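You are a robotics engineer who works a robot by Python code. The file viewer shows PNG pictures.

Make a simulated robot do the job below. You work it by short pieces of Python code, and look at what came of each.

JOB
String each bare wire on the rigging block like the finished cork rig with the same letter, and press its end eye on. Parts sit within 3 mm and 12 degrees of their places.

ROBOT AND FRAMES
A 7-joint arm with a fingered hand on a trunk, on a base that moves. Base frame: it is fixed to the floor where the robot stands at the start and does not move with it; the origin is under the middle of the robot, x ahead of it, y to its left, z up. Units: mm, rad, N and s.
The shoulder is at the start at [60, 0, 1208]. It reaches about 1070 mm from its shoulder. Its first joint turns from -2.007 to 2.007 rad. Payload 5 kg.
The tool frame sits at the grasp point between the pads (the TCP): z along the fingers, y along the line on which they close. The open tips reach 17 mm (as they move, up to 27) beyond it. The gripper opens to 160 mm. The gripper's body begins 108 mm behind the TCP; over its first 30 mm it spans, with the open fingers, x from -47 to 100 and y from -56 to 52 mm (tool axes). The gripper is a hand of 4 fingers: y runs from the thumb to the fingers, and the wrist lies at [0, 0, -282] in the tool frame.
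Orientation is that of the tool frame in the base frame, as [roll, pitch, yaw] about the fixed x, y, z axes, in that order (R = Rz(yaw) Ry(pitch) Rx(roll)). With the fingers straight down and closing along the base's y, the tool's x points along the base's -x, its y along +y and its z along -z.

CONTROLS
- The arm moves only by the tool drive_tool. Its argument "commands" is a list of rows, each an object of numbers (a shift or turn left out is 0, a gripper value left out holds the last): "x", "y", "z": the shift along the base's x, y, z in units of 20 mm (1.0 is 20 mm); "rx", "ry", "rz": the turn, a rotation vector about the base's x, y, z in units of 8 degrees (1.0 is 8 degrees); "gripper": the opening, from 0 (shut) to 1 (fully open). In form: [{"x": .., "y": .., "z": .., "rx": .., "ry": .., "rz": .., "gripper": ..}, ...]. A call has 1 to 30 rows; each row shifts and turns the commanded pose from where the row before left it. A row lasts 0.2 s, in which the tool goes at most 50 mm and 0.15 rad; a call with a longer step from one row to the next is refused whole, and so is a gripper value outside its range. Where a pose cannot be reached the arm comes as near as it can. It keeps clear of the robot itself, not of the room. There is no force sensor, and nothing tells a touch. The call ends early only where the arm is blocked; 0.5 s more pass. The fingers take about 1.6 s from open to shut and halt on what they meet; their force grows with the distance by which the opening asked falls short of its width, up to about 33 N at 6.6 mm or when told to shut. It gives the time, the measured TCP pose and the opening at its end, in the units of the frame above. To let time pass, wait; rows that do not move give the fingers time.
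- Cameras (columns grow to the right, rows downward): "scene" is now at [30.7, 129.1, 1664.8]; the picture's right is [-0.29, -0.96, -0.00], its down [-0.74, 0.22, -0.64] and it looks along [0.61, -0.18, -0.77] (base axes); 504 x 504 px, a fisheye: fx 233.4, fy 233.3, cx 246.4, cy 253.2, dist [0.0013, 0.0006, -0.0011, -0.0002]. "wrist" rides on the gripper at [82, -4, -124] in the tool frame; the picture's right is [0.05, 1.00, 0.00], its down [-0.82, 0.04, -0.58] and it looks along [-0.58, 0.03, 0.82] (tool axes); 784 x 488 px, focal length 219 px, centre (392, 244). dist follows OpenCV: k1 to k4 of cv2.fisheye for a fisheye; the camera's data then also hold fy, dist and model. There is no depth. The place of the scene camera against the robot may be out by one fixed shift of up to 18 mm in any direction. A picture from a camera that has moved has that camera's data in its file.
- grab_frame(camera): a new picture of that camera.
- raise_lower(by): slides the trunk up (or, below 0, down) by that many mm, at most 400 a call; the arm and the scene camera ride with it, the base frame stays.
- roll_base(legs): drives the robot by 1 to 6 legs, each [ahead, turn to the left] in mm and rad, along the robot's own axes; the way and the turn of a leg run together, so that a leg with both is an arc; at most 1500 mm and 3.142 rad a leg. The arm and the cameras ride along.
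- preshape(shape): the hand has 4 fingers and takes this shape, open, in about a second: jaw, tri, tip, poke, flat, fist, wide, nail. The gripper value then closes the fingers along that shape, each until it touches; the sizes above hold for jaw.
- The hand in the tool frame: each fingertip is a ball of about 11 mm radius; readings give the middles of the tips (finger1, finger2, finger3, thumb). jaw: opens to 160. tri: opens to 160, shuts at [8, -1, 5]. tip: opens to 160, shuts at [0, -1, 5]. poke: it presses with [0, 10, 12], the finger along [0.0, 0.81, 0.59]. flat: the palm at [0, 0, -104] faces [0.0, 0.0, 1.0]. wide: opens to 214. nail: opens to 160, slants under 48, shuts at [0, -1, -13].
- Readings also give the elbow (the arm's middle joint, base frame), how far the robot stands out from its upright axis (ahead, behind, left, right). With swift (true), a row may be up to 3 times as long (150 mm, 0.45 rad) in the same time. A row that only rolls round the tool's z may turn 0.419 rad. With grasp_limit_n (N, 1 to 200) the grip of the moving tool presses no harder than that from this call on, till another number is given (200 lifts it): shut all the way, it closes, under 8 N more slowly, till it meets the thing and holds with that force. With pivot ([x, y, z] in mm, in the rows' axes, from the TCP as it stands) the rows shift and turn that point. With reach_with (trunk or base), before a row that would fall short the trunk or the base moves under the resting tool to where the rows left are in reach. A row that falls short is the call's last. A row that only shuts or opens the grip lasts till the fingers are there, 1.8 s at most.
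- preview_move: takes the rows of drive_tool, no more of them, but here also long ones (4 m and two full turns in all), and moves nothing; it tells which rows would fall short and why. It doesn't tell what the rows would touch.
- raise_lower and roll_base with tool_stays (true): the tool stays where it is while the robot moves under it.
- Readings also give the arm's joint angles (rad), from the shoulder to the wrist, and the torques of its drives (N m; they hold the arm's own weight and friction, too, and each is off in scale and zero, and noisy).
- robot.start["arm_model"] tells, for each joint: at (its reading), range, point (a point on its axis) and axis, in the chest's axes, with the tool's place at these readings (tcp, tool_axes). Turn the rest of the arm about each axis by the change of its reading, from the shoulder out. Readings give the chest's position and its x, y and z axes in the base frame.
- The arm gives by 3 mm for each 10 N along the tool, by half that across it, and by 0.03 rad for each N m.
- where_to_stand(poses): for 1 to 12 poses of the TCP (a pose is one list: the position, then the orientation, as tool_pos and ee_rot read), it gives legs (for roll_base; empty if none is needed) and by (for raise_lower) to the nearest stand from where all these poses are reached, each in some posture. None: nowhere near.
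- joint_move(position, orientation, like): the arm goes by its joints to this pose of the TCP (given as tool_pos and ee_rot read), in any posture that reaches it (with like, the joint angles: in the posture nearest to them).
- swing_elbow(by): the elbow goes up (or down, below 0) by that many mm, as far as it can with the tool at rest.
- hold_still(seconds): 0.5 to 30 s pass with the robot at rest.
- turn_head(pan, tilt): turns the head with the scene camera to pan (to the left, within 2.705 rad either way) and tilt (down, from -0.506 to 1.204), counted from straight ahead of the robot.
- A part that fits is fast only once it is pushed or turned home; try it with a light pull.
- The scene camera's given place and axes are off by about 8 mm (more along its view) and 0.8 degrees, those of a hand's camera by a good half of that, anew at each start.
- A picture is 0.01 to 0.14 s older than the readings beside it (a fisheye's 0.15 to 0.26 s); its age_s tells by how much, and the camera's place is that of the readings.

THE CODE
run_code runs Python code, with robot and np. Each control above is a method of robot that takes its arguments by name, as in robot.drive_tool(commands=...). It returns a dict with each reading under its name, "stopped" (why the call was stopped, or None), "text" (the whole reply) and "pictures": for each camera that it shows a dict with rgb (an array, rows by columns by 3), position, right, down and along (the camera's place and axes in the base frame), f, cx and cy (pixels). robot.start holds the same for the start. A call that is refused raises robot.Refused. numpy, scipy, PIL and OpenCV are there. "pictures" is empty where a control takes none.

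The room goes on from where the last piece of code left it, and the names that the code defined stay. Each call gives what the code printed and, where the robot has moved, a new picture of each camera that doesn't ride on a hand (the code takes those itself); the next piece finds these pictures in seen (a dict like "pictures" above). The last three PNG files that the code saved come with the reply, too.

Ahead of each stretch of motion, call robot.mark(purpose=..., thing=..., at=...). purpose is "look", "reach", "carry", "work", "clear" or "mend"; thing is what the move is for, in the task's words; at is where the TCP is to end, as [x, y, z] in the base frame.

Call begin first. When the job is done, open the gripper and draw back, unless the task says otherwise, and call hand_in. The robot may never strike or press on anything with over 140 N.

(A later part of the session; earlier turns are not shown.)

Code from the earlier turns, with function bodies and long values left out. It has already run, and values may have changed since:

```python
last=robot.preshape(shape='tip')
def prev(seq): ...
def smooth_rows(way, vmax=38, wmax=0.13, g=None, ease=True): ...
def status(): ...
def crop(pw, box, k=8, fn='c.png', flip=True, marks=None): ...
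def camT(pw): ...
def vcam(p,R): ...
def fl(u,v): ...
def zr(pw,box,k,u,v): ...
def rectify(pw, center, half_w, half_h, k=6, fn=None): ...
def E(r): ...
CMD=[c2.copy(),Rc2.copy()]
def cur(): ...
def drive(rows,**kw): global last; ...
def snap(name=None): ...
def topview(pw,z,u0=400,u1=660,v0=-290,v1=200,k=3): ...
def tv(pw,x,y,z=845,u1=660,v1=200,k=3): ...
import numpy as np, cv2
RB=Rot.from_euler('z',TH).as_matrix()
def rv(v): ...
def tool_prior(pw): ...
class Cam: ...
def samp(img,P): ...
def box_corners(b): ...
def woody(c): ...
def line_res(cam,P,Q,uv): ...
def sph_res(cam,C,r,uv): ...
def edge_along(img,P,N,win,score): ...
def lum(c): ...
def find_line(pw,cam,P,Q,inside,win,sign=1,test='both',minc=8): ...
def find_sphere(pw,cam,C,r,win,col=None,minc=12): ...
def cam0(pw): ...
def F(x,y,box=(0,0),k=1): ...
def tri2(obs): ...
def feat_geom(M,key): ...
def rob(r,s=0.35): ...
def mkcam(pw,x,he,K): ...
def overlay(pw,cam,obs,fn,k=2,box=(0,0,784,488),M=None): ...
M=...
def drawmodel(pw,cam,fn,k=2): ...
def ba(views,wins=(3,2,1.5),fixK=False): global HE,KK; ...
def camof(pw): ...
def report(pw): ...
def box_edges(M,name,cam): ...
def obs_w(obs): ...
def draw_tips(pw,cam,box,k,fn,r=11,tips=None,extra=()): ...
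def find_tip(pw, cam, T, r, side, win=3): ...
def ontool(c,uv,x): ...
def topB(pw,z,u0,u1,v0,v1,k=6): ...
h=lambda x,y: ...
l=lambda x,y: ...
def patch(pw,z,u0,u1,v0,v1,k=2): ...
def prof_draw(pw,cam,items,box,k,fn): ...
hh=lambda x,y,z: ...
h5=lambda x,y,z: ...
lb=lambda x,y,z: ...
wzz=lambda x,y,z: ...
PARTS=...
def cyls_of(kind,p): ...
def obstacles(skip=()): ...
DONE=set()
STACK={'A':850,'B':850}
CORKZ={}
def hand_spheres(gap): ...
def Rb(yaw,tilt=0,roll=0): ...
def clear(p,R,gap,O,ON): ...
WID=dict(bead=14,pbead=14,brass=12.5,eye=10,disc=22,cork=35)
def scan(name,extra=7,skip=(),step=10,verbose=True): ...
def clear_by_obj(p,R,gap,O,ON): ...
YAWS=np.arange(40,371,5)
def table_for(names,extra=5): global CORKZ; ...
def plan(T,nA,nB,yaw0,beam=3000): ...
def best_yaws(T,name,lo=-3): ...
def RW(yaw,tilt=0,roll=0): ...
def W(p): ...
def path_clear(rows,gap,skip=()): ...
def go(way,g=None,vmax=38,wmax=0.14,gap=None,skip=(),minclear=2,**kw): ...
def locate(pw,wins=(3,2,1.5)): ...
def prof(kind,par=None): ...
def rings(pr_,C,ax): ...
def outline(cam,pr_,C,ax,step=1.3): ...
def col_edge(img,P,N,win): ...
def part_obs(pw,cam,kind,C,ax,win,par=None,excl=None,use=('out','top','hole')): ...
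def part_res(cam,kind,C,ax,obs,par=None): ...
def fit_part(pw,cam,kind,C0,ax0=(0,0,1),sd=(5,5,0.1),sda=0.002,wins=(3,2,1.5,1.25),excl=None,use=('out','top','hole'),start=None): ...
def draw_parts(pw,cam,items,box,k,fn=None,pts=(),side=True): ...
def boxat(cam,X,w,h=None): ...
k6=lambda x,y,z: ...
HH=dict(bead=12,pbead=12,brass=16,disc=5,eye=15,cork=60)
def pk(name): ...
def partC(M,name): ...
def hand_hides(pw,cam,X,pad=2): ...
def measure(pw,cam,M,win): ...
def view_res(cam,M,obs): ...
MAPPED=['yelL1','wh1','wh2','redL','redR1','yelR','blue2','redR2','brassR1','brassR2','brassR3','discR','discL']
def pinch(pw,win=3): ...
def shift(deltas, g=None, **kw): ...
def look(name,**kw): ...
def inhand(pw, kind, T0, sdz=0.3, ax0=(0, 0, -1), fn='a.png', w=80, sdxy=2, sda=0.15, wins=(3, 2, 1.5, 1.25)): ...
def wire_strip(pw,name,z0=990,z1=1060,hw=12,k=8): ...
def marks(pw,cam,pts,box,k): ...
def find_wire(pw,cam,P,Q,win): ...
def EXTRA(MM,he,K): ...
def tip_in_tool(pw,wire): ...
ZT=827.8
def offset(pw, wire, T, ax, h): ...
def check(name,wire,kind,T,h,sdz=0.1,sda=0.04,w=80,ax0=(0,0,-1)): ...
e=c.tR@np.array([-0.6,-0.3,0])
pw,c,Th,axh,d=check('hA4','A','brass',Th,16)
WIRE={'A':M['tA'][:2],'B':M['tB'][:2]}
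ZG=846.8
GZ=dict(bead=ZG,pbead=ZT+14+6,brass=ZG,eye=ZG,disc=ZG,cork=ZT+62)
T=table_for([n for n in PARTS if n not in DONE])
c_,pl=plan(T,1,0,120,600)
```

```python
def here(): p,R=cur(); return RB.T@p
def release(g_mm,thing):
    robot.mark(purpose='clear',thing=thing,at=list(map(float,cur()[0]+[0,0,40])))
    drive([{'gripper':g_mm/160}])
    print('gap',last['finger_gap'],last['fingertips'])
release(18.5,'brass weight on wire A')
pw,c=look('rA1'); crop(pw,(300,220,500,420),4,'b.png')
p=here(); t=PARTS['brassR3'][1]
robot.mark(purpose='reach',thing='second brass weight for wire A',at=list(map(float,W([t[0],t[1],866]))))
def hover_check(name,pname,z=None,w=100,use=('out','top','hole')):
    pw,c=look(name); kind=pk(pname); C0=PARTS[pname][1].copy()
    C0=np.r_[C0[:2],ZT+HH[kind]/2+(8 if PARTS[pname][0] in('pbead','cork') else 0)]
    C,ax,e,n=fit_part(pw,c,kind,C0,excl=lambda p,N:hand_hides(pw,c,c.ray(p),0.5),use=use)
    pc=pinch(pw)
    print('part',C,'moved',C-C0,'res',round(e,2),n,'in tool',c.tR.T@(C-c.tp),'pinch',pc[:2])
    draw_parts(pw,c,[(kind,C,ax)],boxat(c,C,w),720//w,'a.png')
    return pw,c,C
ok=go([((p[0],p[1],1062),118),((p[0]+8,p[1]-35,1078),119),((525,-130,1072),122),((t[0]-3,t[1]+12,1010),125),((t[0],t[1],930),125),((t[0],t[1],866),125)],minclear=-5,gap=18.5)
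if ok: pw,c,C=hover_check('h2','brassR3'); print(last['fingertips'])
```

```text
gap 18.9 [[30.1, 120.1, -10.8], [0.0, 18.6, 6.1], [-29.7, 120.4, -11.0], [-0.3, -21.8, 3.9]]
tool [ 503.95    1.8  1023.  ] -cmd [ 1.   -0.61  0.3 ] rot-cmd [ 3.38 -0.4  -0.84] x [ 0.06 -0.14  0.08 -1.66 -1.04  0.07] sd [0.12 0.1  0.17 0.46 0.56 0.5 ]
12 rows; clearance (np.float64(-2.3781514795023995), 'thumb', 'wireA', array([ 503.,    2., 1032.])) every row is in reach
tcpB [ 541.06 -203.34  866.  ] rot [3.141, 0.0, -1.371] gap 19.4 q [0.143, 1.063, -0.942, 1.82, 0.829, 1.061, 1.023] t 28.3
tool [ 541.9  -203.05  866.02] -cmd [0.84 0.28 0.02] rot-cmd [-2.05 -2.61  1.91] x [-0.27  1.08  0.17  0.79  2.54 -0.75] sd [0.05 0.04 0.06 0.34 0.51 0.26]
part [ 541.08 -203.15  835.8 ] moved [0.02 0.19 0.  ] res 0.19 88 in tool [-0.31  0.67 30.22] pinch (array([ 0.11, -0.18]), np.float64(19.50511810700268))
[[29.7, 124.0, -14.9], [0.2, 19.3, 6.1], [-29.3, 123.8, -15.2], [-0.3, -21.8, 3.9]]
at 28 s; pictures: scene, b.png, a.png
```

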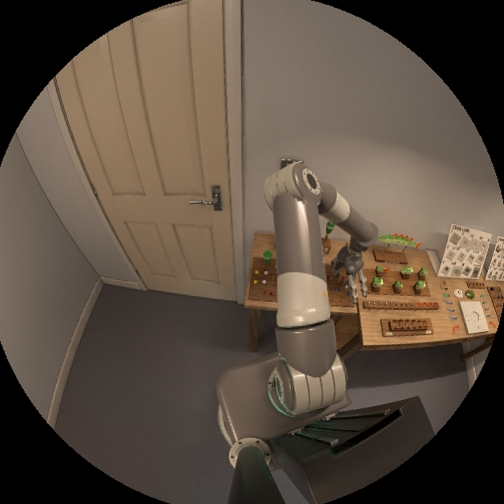

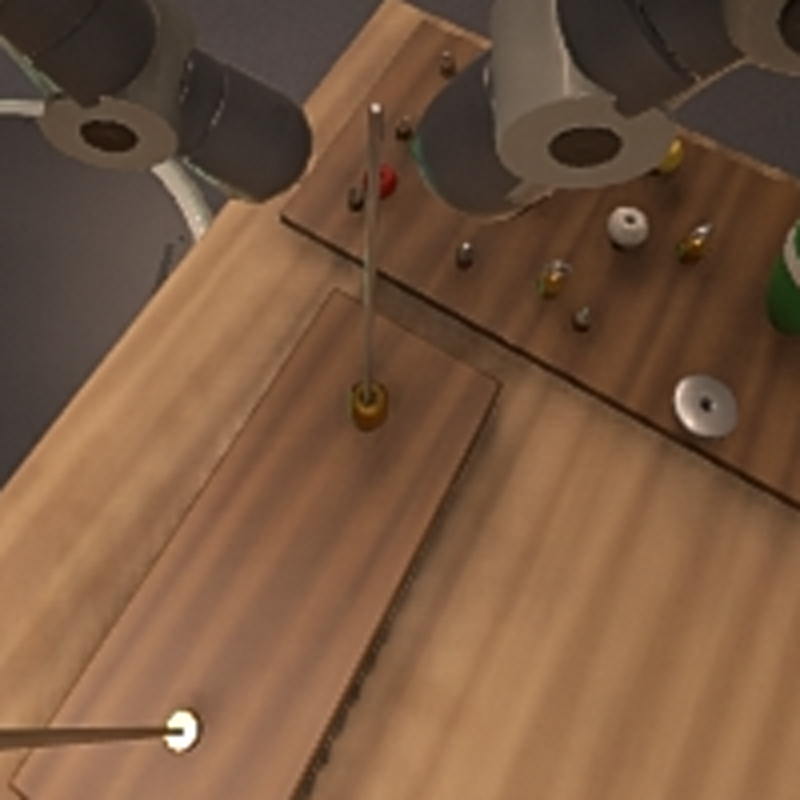

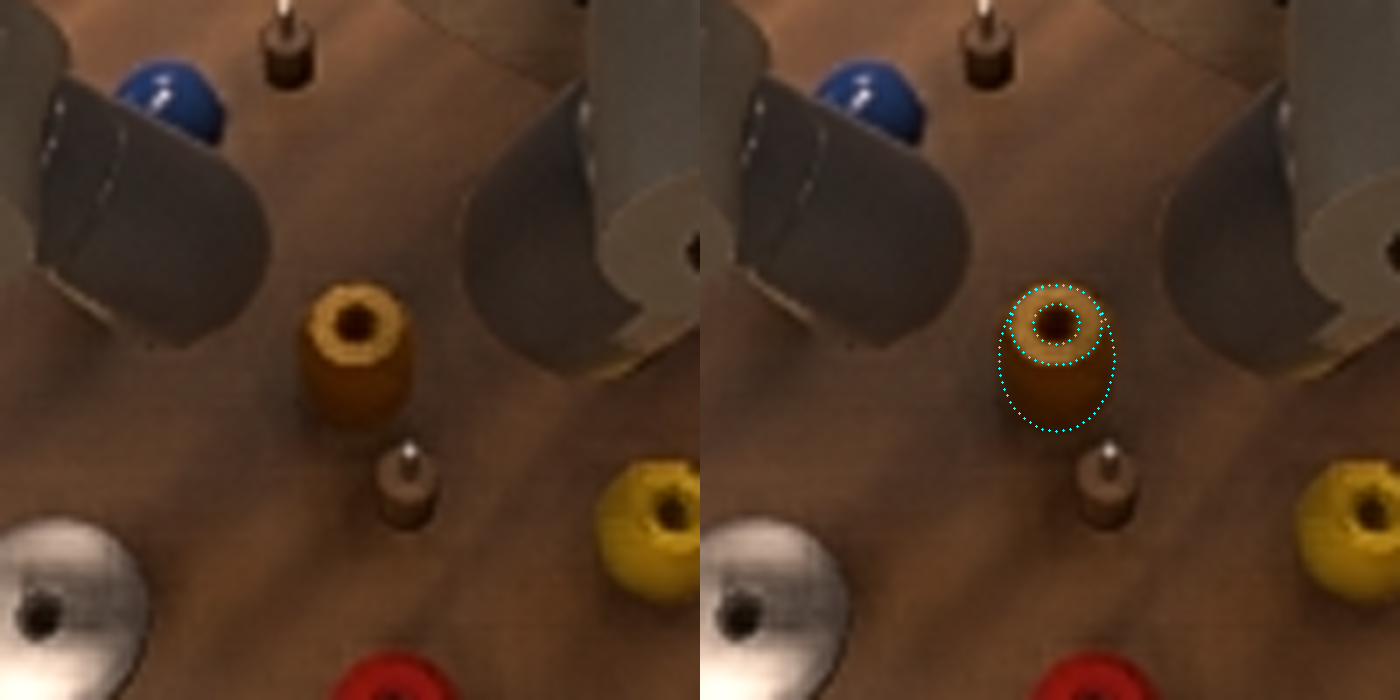

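```python
PIN=np.array([-0.1,-0.8,0])
def descend(pw,C,zt,pname,nm,w=80,pin=None,use=('out','top','hole')):
    c=camof(pw); tgt=np.r_[(C-c.tR@(PIN if pin is None else pin))[:2],zt]; d=tgt-c.tp; d[2]-=0.4
    shift([(d[0],d[1],d[2]*0.2),(0,0,d[2]*0.4),(0,0,d[2]*0.3),(0,0,d[2]*0.1)])
    PARTS[pname]=(PARTS[pname][0],C.copy())
    return hover_check(nm,pname,w=w,use=use)
pw,c,C=descend(pw,C,847.0,'brassR3','g2')
```

```text
tool [ 540.09 -203.79  847.19] -cmd [0.46 0.19 0.61] rot-cmd [-1.94 -3.21  2.52] x [0.14 0.68 0.12 0.42 1.41 0.36] sd [0.04 0.03 0.06 0.31 0.49 0.25]
part [ 541.06 -203.13  835.81] moved [-0.02  0.02  0.01] res 0.19 96 in tool [ 0.05 -1.19 11.37] pinch (array([0.72, 0.03]), np.float64(18.753733289096708))
at 29 s; pictures: scene, a.png
```

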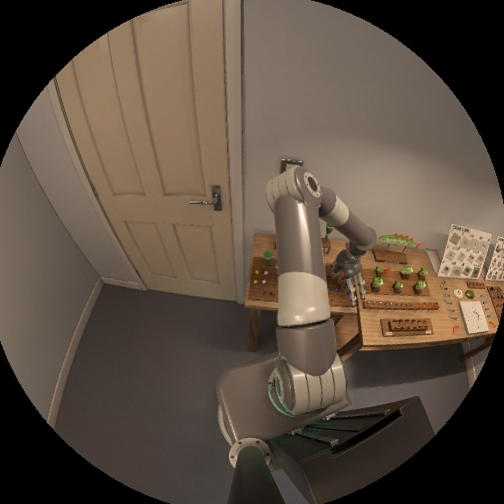

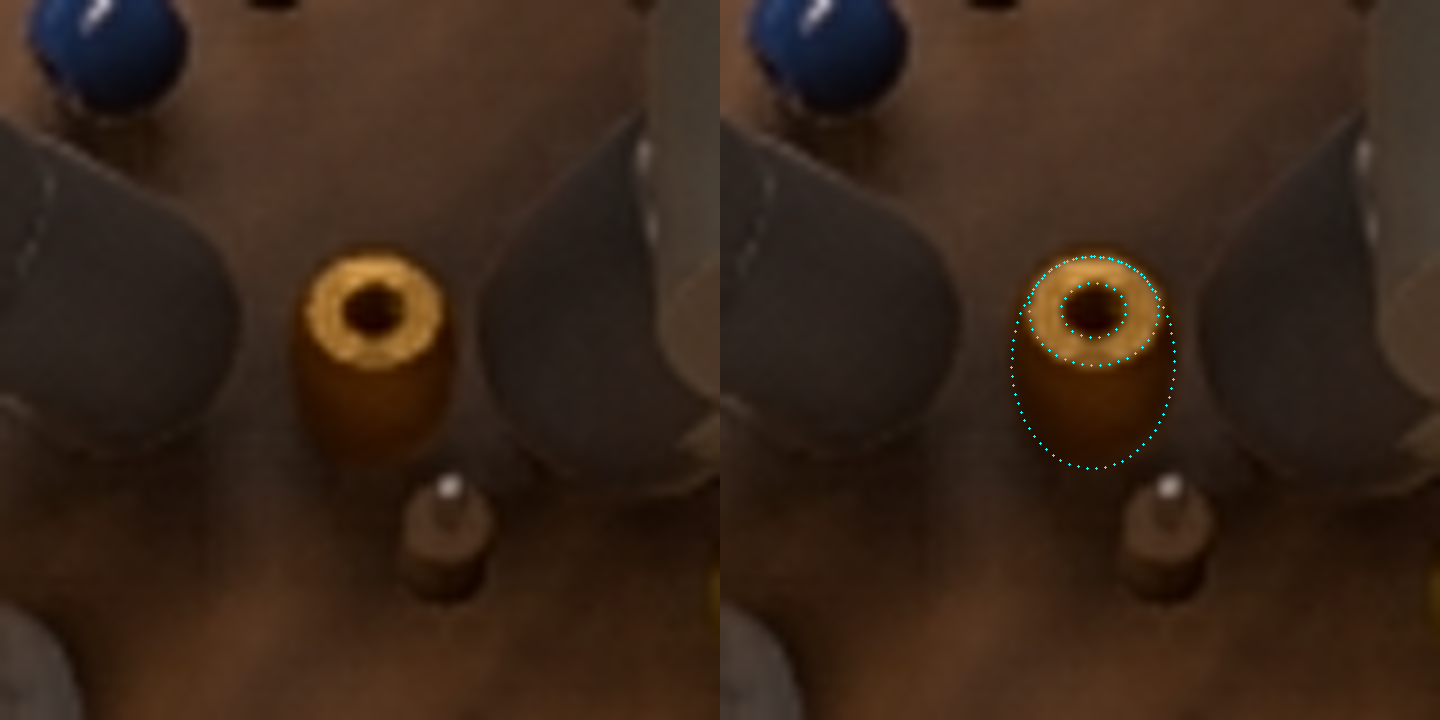

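```python
def grip(pname,pw,C,force=5,kind=None,sda=0.05,w=80):
    c=camof(pw); T0=c.tR.T@(C-c.tp); T0[1]=-1.1
    drive([{'gripper':0.0}],grasp_limit_n=force)
    print('gap',last['finger_gap'],last['fingertips'][1],last['fingertips'][3])
    q,c=look('c_'+pname,gone={pname}); T0[2]=(c.tR.T@(C-c.tp))[2]
    Th,ax=inhand(q,kind or pk(pname),T0,sdz=0.1,sda=sda,fn='b.png',w=w)
    return Th,ax
def carry(pname,wire,yaw,Th,h,thing,above=7,zend=1027):
    DONE.add(pname); p=here(); t=M['t'+wire]; R1=cur()[1]; y0=np.degrees(np.arctan2(-(RB.T@R1)[1,0],-(RB.T@R1)[0,0]))%360
    if y0<30: y0+=360
    end=t+[0,0,1.1+above]-Rb(yaw)@(Th+[0,0,h/2]); end[0]-=0.7
    robot.mark(purpose='carry',thing=thing,at=list(map(float,W([end[0],end[1],zend]))))
    zc=end[2]+14; q=p[:2]; e=end[:2]; L=np.linalg.norm(e-q)
    far=(wire=='A')!=(p[1]>-46)
    if far and 'eye'+('B' if wire=='A' else 'A') in CORKZ: zc+=24
    yy=lambda a:y0+(yaw-y0)*a
    rows=[{'z':4/20},{'z':8/20},{'z':16/20}]
    keep=[CMD[0].copy(),CMD[1].copy()]; CMD[0]=CMD[0]+[0,0,28]
    f1=0.22 if far else 0.3
    way=[(np.r_[q+(e-q)*0.02,p[2]+90],yy(0.1)),(np.r_[q+(e-q)*f1,zc-25],yy(0.45)),(np.r_[q+(e-q)*(f1+0.18),zc],yy(0.7)),(np.r_[q+(e-q)*0.88,zc],yy(0.95)),(end+[0,0,5],yaw),(end,yaw)]
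    r2=smooth_rows([(W(a),RW(b)) for a,b in way],vmax=36,wmax=0.14); CMD[0],CMD[1]=keep
    rows+=r2; cl=path_clear(rows[2:],WID[PARTS[pname][0]]) 
    t_=robot.preview_move(commands=rows[:30])['text'].split('\n')[0]; print(len(rows),cl,t_)
    if not t_.startswith('every') or len(rows)>30: print('NOT MOVED'); return False
    return rows
Th,axh=grip('brassR3',pw,C)
if 10<last['finger_gap']<14:
    rows=carry('brassR3','A',100,Th,16,'second brass weight for wire A')
    if rows:
        drive(rows); status(); pw,c,Th,axh,d=check('t2','A','brass',Th,16)
```

```text
gap 12.2 [0.0, 15.1, 5.7] [0.7, -18.4, 4.1]
tool [ 540.01 -203.75  847.1 ] -cmd [0.38 0.23 0.52] rot-cmd [-1.79 -2.86  2.34] x [0.07 0.68 0.07 0.19 1.27 0.54] sd [0.04 0.03 0.06 0.32 0.5  0.25]
in hand [-0.47 -0.06 11.29] axis [ 0.04 -0.02 -1.  ] tilt deg 2.4 res 0.17 94
14 (np.float64(-5.374187589444965), 'finger', 'wireB', array([ 521.,  -95., 1056.])) every row is in reach
tcpB [ 504.36    3.18 1054.28] rot [3.137, 0.0, -1.806] gap 12.2 q [-0.648, 0.841, -1.466, 2.061, 0.531, 1.396, 1.738] t 33.9
tool [ 505.85    4.69 1051.72] -cmd [ 1.49  1.51 -2.56] rot-cmd [-2.69  0.95  0.16] x [ 0.89  0.92 -1.23 -0.11 -1.4  -0.22] sd [0.13 0.18 0.29 1.01 0.63 0.7 ]
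in hand [-0.54 -0.36 11.3 ] axis [ 0.05  0.02 -1.  ] tilt deg 3.2 res 0.33 87
offset [-1.09 -2.05 -4.44] in tool [1.83 1.42 4.44] gap 12.2
at 34 s; pictures: scene, b.png, a.png
```

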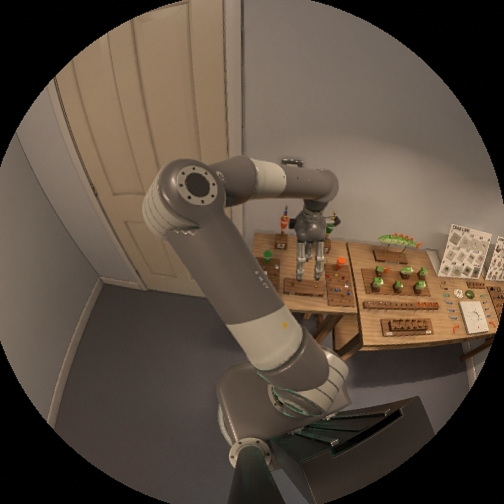

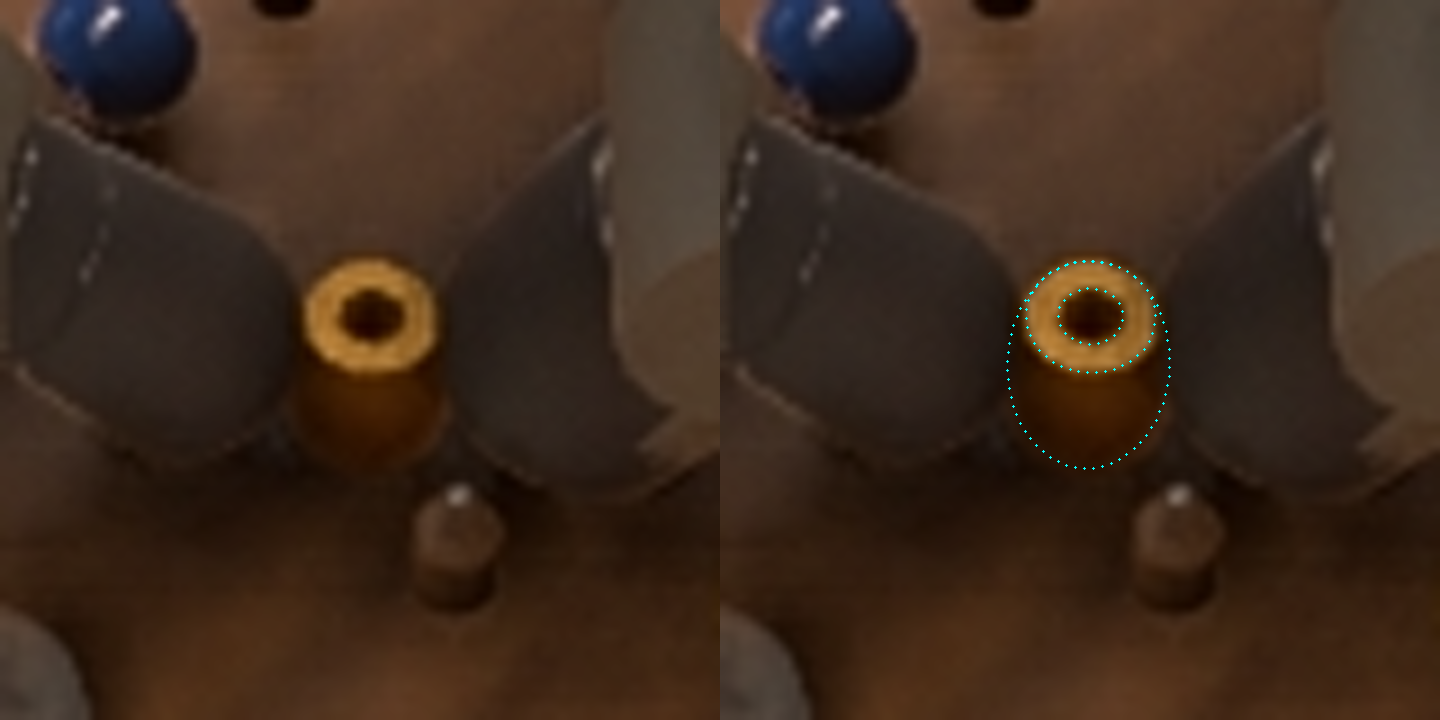

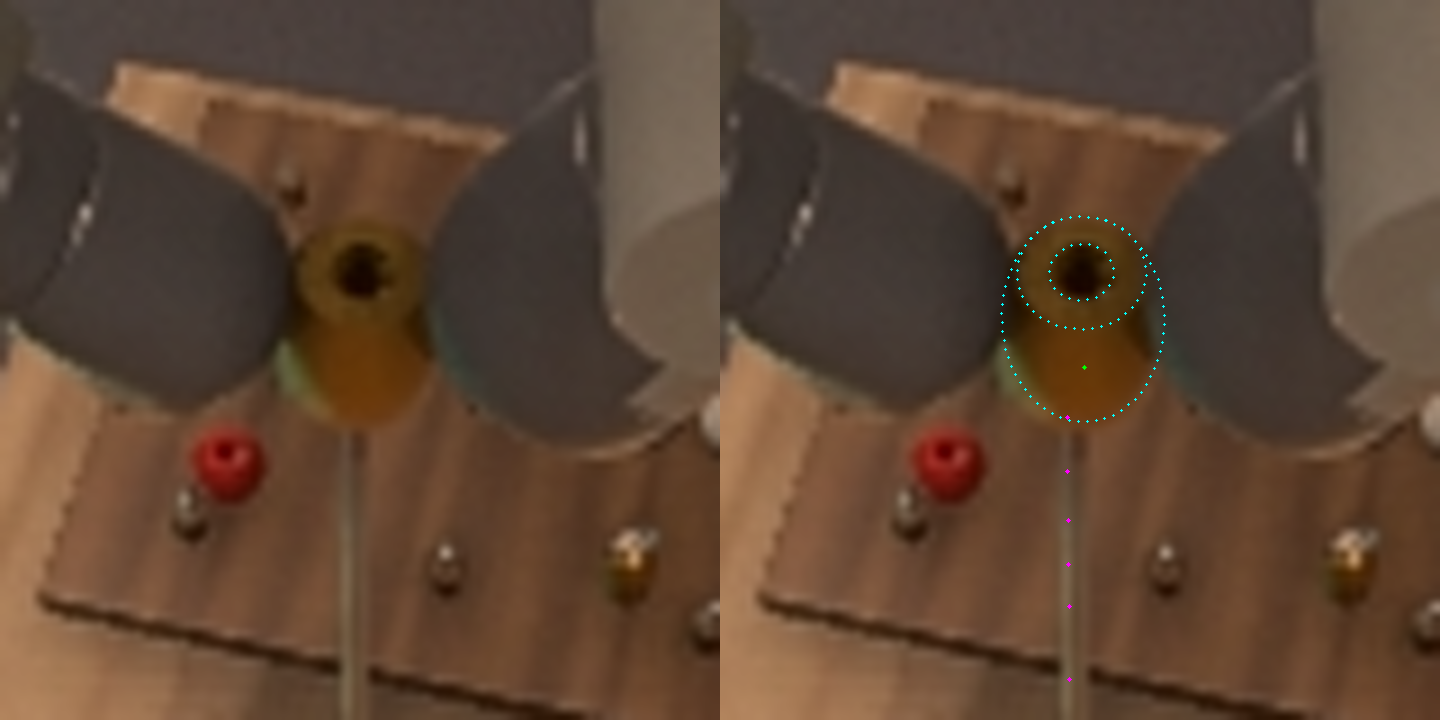

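```python
import inspect
_ob=obstacles
def obstacles(skip=()):
    O,N=_ob(skip); O[O[:,3]==1037,3]=1028
    for k in 'AB':
        if 'eye'+k in CORKZ: O=np.vstack([O,[WIRE[k][0],WIRE[k][1],1000,1046,5]]);N=N+['wire'+k]
    return O,N
Th,axh=inhand(pw,'brass',Th,sdz=0.1,sda=0.012,fn=None); d=offset(pw,'A',Th,axh,16); print(d)
shift([(d[0]*0.7,d[1]*0.7,-1.5),(0,0,-2)])
pw,c,Th,axh,d=check('t2b','A','brass',Th,16,sda=0.012)
```

```text
in hand [-0.25 -0.07 11.32] axis [ 0.01 -0.01 -1.  ] tilt deg 0.7 res 0.31 83
[-0.71 -1.34 -4.41]
tool [ 505.5     3.14 1049.88] -cmd [ 1.63  0.9  -0.9 ] rot-cmd [-3.83 -2.01 -0.95] x [0.39 0.81 0.18 0.39 0.27 0.08] sd [0.19 0.21 0.29 1.04 0.78 0.71]
in hand [-0.24 -0.07 11.33] axis [ 0.01 -0.01 -1.  ] tilt deg 0.6 res 0.31 84
offset [-0.35  0.18 -2.56] in tool [-0.23  0.3   2.56] gap 12.2
at 35 s; pictures: scene, a.png
```

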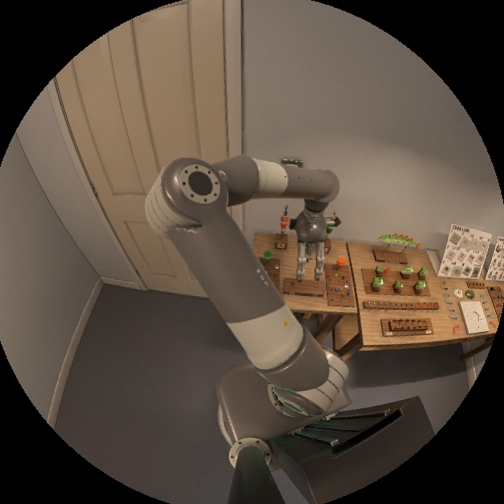

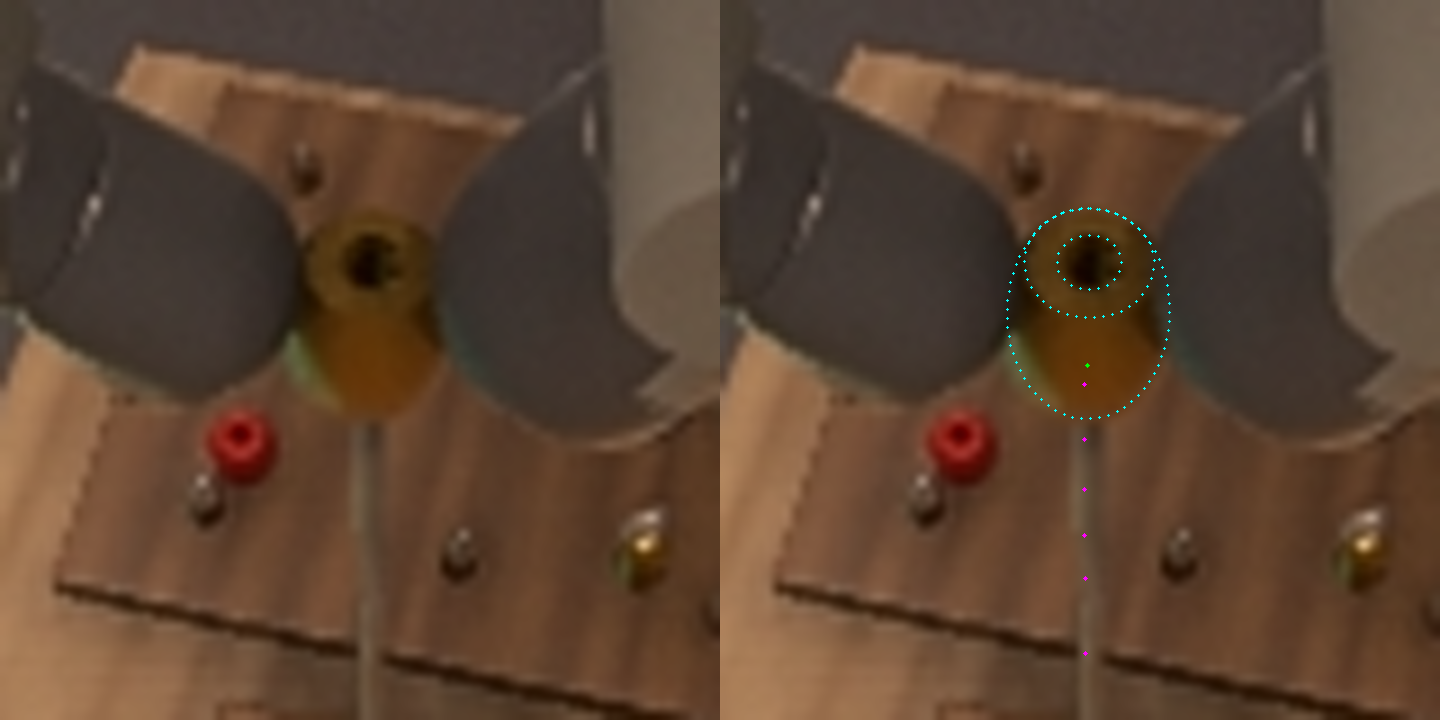

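```python
def insert(d,h,extra=6,k=0.8):
    tot=-d[2]+h+extra; steps=[2,3,4]; rest=tot-9; n=int(np.ceil(rest/6)); steps+=[rest/n]*n
    shift([(d[0]*k if i==0 else 0,d[1]*k if i==0 else 0,-s) for i,s in enumerate(steps)])
insert(d,16)
pw,c,Th,axh,d=check('t2c','A','brass',Th,16,sda=0.012)
```

```text
tool [ 505.      2.88 1026.07] -cmd [ 1.41  0.5  -0.15] rot-cmd [-5.29 -0.73 -2.3 ] x [ 0.91  0.53 -0.34 -1.64 -0.07  0.2 ] sd [0.13 0.15 0.19 0.62 0.61 0.61]
in hand [-1.42 -0.32 11.35] axis [ 0.01 -0.01 -1.  ] tilt deg 0.9 res 0.34 80
offset [ 0.15 -0.79 21.27] in tool [  0.78   0.1  -21.27] gap 12.4
at 36 s; pictures: scene, a.png
```

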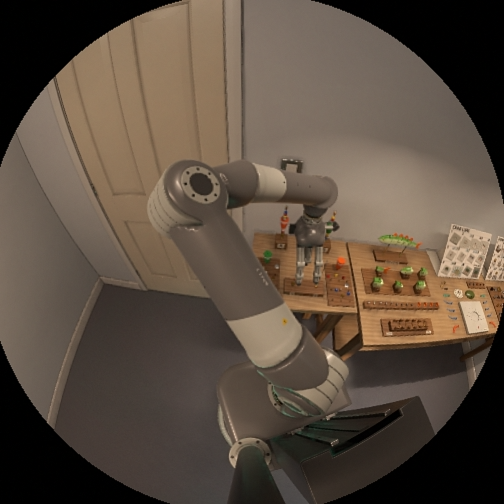

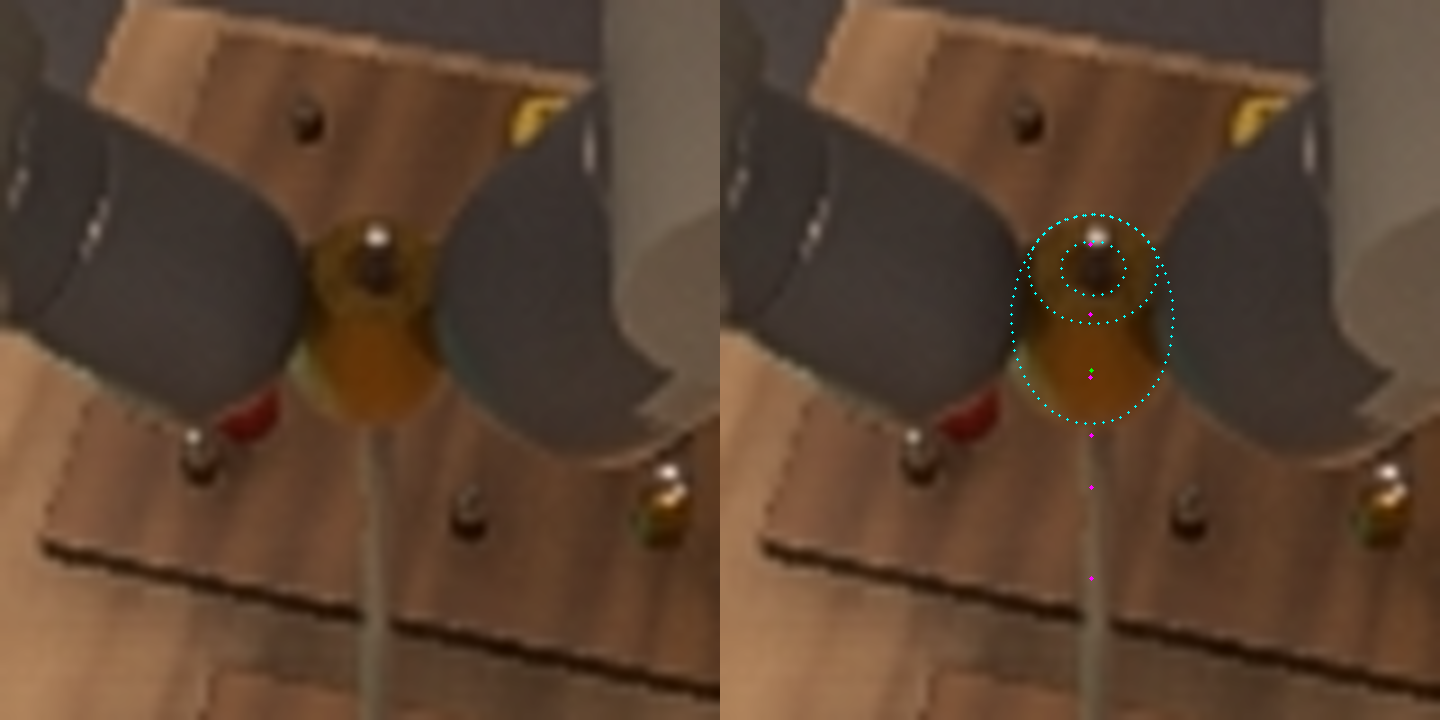

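```python
def yaw_now():
    R=RB.T@cur()[1]; y=np.degrees(np.arctan2(-R[0,1],R[1,1]))%360
    return y+360 if y<30 else y
def reach(pname,yaw,thing,zh=866,zup=1062,way=None,g=None,mc=0):
    p=here(); t=PARTS[pname][1]; y0=yaw_now(); yy=lambda a:y0+(yaw-y0)*a
    robot.mark(purpose='reach',thing=thing,at=list(map(float,W([t[0],t[1],GZ[PARTS[pname][0]]]))))
    q=p[:2]; e=t[:2]-[0.7,0]; far=(p[1]>-46)!=(t[1]>-46); gap=max(last['finger_gap'],0 if g is None else g*160)
    best=None
    for a in (0.75,0.88,1.0):
      for zmid in (990,1025,zup):
        if way is None:
            w_=[(np.r_[q,zup-6],yy(0)),(np.r_[q+(e-q)*0.15,zup+6],yy(0.2)),(np.r_[q+(e-q)*(0.62 if far else 0.45),zup+4],yy(0.7 if zmid<zup else 0.85)),(np.r_[q+(e-q)*a,zmid],yy(1.0)),(np.r_[e,zh+45],yaw),(np.r_[e,zh+8],yaw),(np.r_[e,zh],yaw)]
        else: w_=way
        rows=smooth_rows([(W(a_),RW(*b) if isinstance(b,tuple) else RW(b)) for a_,b in w_],vmax=38,wmax=0.14,g=g)
        # clearance, leaving out the first rise off the wire
        keep=[CMD[0].copy(),CMD[1].copy()]; n0=0
        while n0<len(rows) and CMD[0][2]<zup-8 and way is None:
            r=rows[n0]; CMD[0]=CMD[0]+20*np.array([r[k] for k in 'xyz']); CMD[1]=rv(np.radians(8)*np.array([r[k] for k in('rx','ry','rz')]))@CMD[1]; n0+=1
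        cl=path_clear(rows[n0:],gap,(pname,)); CMD[0],CMD[1]=keep
        sc=min(cl[0],5)-0.3*len(rows)
        if best is None or sc>best[0]+1e-6: best=(sc,rows,cl)
        if way is not None: break
      if way is not None: break
    _,rows,cl=best
    t_=robot.preview_move(commands=rows[:30])['text'].split('\n')[0]; print(len(rows),cl,t_)
    if cl[0]<mc or not t_.startswith('every'): print('NOT MOVED'); return False
    drive(rows[:30])
    if len(rows)>30: drive(rows[30:])
    status(); return True
release(19.5,'second brass weight on wire A'); STACK['A']+=16
pw,c=look('rA2'); rA2=pw; crop(pw,(300,220,500,420),4,'b.png')
if reach('redL',56,'red bead for wire A'): pw,c,C=hover_check('h3','redL'); crop(pw,(200,150,700,450),3,'c.png')
```

```text
gap 20.1 [[30.5, 122.0, -11.6], [0.1, 18.5, 6.0], [-30.2, 123.5, -12.7], [0.4, -22.1, 3.9]]
tool [ 504.65    2.23 1026.53] -cmd [ 1.05 -0.15  0.31] rot-cmd [-5.36  0.08 -0.93] x [ 0.79  0.75 -0.3  -2.57  1.19  0.5 ] sd [0.14 0.16 0.19 0.64 0.63 0.61]
12 (np.float64(10.799928822736554), 'thumb', 'wireA', array([470.,  70., 985.])) every row is in reach
tcpB [460.2   90.59 866.  ] rot [-3.138, 0.001, -2.576] gap 21.1 q [-0.833, 1.368, -1.307, 2.229, 1.145, 1.466, 2.353] t 40.2
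tool [461.37  89.85 865.83] -cmd [ 1.17 -0.74 -0.17] rot-cmd [ 2.7  -1.67 -0.86] x [ 0.85  0.08  0.04  2.12 -0.58  1.91] sd [0.08 0.1  0.21 1.02 1.38 0.9 ]
part [461.5   90.52 833.8 ] moved [ 0.6  -0.07  0.  ] res 0.33 72 in tool [-0.57  0.35 32.03] pinch (array([-0.75, -0.47]), np.float64(20.302381734356693))
at 40 s; pictures: scene, b.png, a.png, c.png
```

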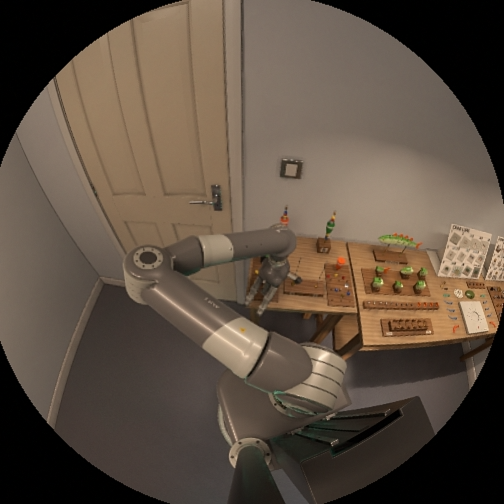

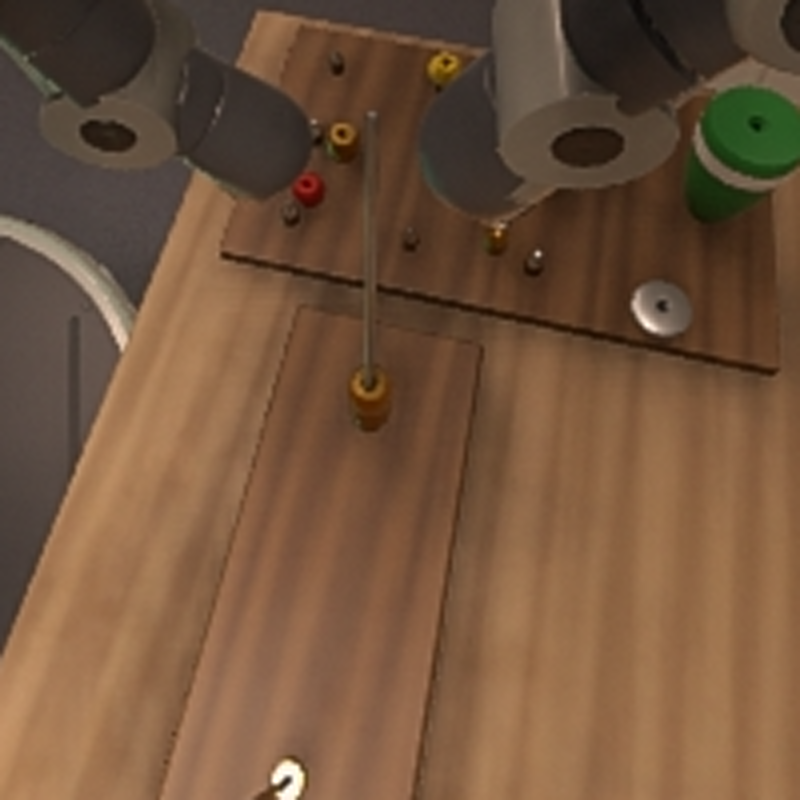

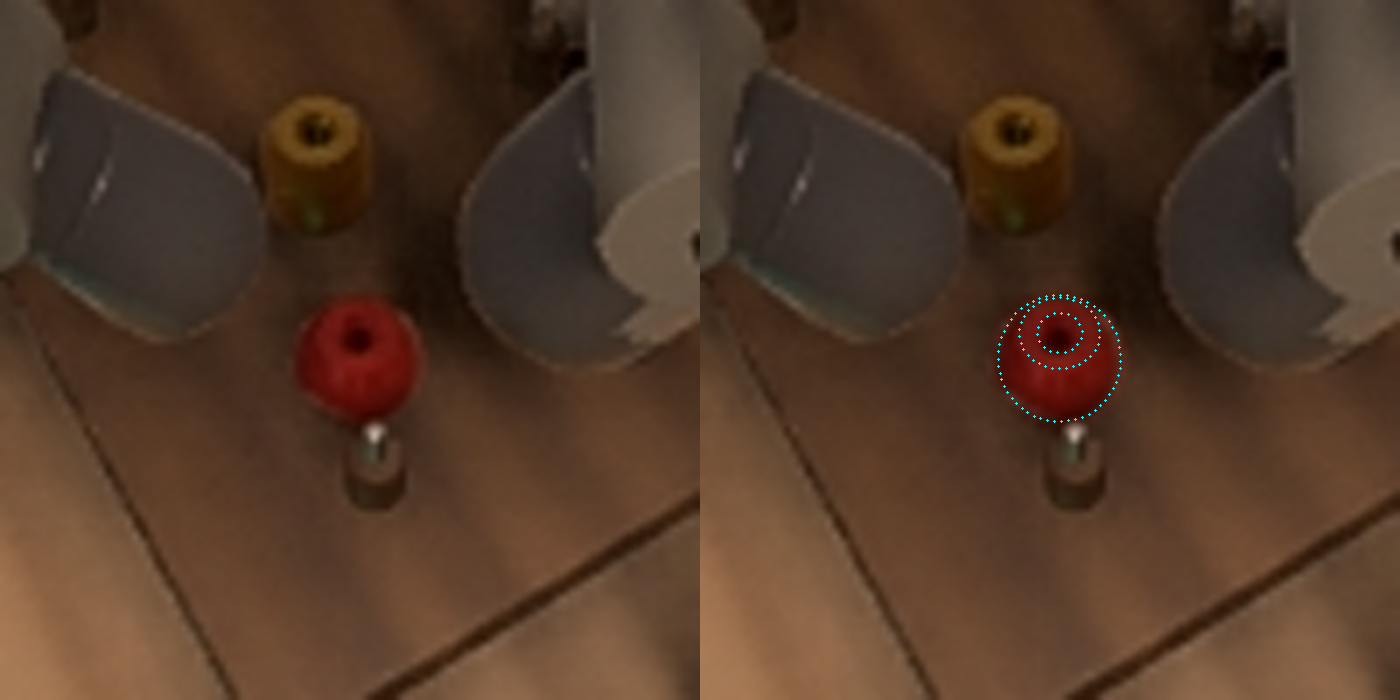

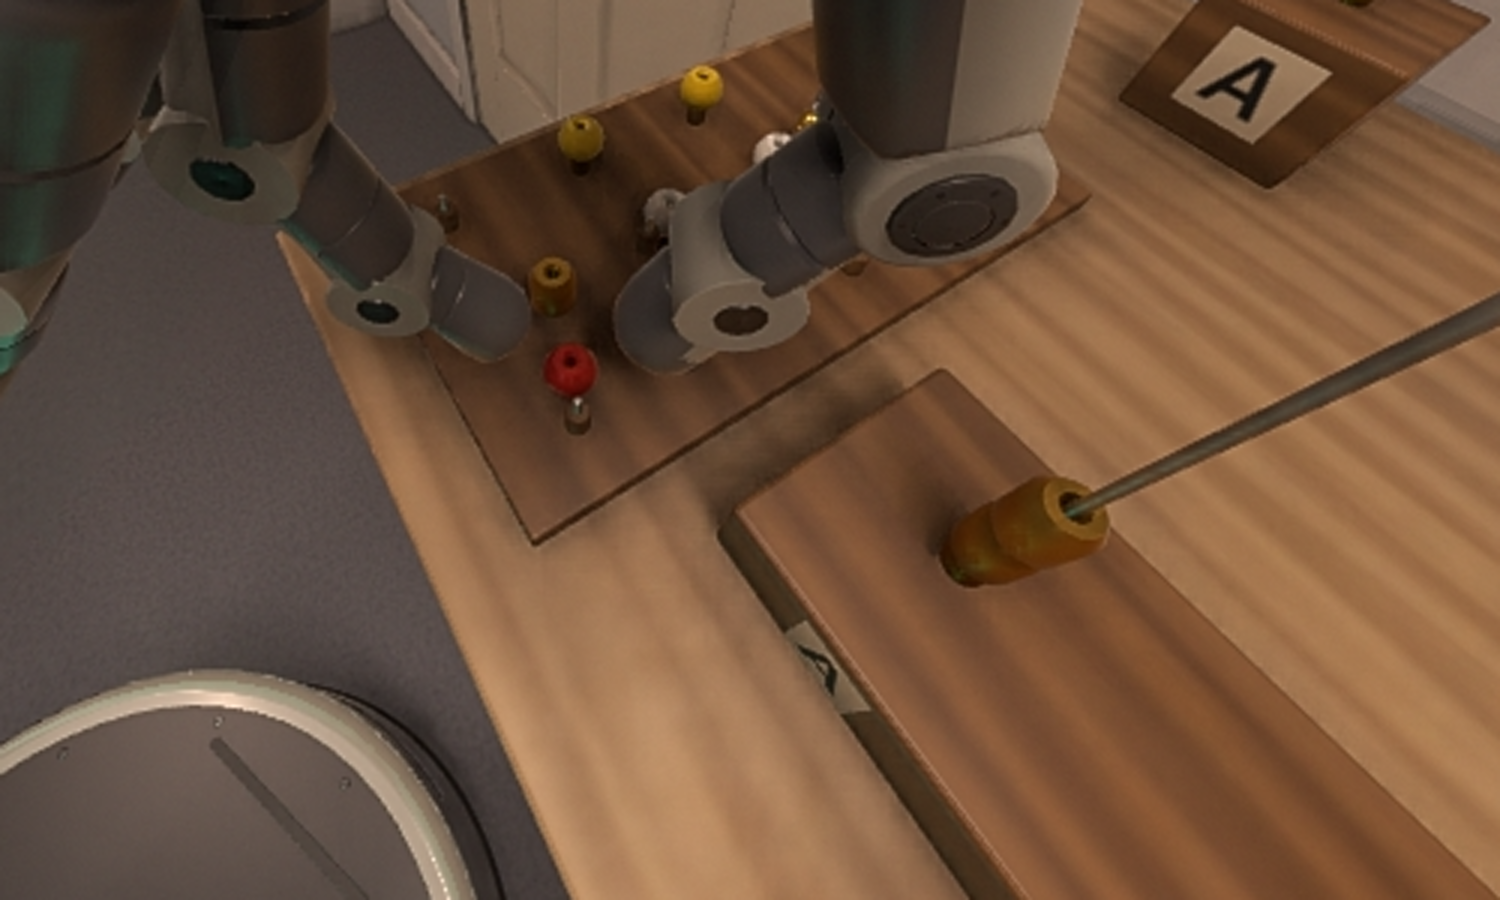

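```python
h3=pw; PIN=np.array([-0.1,-0.5,0])
pw,c,C=descend(pw,C,846.6,'redL','g3')
```

```text
tool [461.35  91.33 846.4 ] -cmd [ 1.48 -0.12  0.03] rot-cmd [ 1.19 -2.98 -0.23] x [ 1.51 -0.35  0.07  3.53  0.27  1.58] sd [0.06 0.07 0.16 0.61 0.94 0.72]
part [461.35  90.49 833.8 ] moved [-0.15 -0.03 -0.  ] res 0.3 84 in tool [ 0.73 -0.46 12.6 ] pinch (array([0.32, 0.05]), np.float64(21.00109699271622))
at 41 s; pictures: scene, a.png
```

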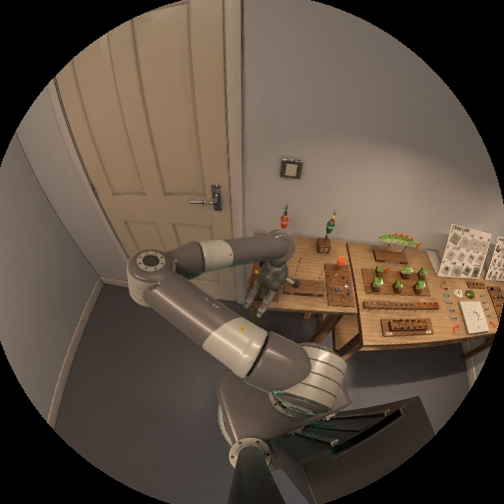

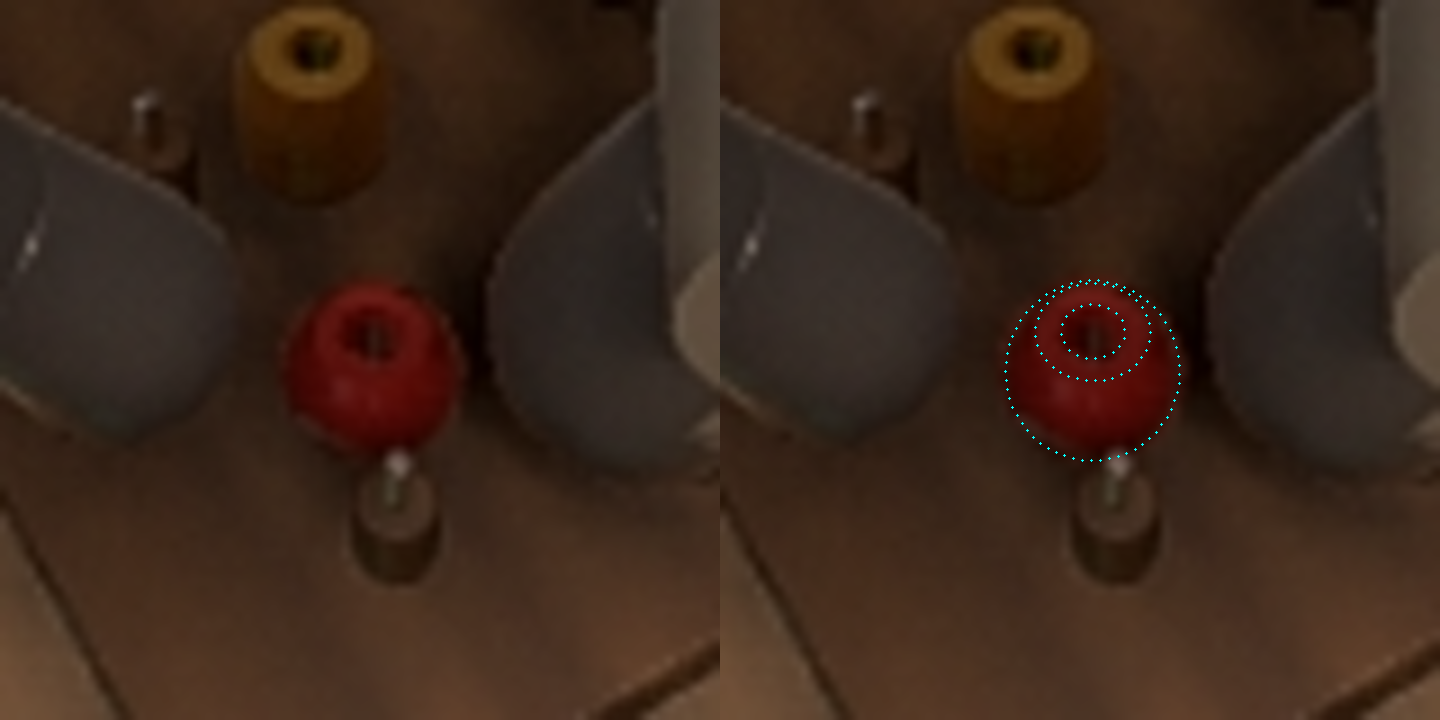

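```python
def grip(pname,pw,C,force=5,kind=None,sda=0.08,w=80,dz=0,pin=None):
    c=camof(pw); T0=c.tR.T@(C-c.tp); e=T0-(PIN if pin is None else pin); e[2]=0
    rows=[]
    if abs(e[0])>0.5 or abs(e[1])>1.0 or dz:
        d=c.tR@e*0.85; rows=[dict(zip('xyz',map(float,W([d[0],d[1],dz])/20))),{}]
    drive(rows+[{'gripper':0.0}],grasp_limit_n=force)
    print('gap',last['finger_gap'],last['fingertips'][1],last['fingertips'][3])
    q,c=look('c_'+pname,gone={pname}); T0=c.tR.T@(C-c.tp); print('expected',T0)
    Th,ax=inhand(q,kind or pk(pname),T0,sdz=0.1,sda=sda,fn='b.png',w=w)
    return Th,ax
Th,axh=grip('redL',pw,C,force=4,dz=-0.5)
robot.mark(purpose='carry',thing='red bead for wire A',at=list(map(float,W([504.5,3,1030]))))
DONE.add('redL')
shift([(0,0,4),(0,0,8),(0,0,14)])
print(last['finger_gap'],last['fingertips'])
pw,c=look('l3'); Th,axh=inhand(pw,'bead',Th,sdz=0.1,sda=0.08)
```

```text
gap 5.8 [0.7, 15.7, 6.8] [-0.3, -17.0, 4.8]
tool [462.02  90.47 847.01] -cmd [ 2.58 -0.42  1.14] rot-cmd [ 4.17 -3.95 -0.54] x [ 1.37 -0.01  0.18  3.38  0.29  1.29] sd [0.06 0.07 0.18 0.62 1.05 0.69]
expected [ 0.41  0.62 13.21]
in hand [ 0.25 -0.75 13.21] axis [ 0.03  0.04 -1.  ] tilt deg 3.0 res 0.27 39
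0.0 [[30.5, 121.9, -11.9], [0.2, 9.3, 7.0], [-29.5, 121.5, -12.8], [0.6, -13.7, 3.8]]
tool [461.6   89.99 871.71] -cmd [ 2.16 -0.9  -0.16] rot-cmd [ 4.02 -2.77 -0.75] x [ 1.31 -0.8   0.25  1.56 -0.52  1.51] sd [0.11 0.1  0.26 1.08 1.44 0.91]
in hand [-1.09 -0.14 13.21] axis [ 0.05 -0.   -1.  ] tilt deg 2.8 res 0.35 9
at 43 s; pictures: scene, b.png, a.png
```

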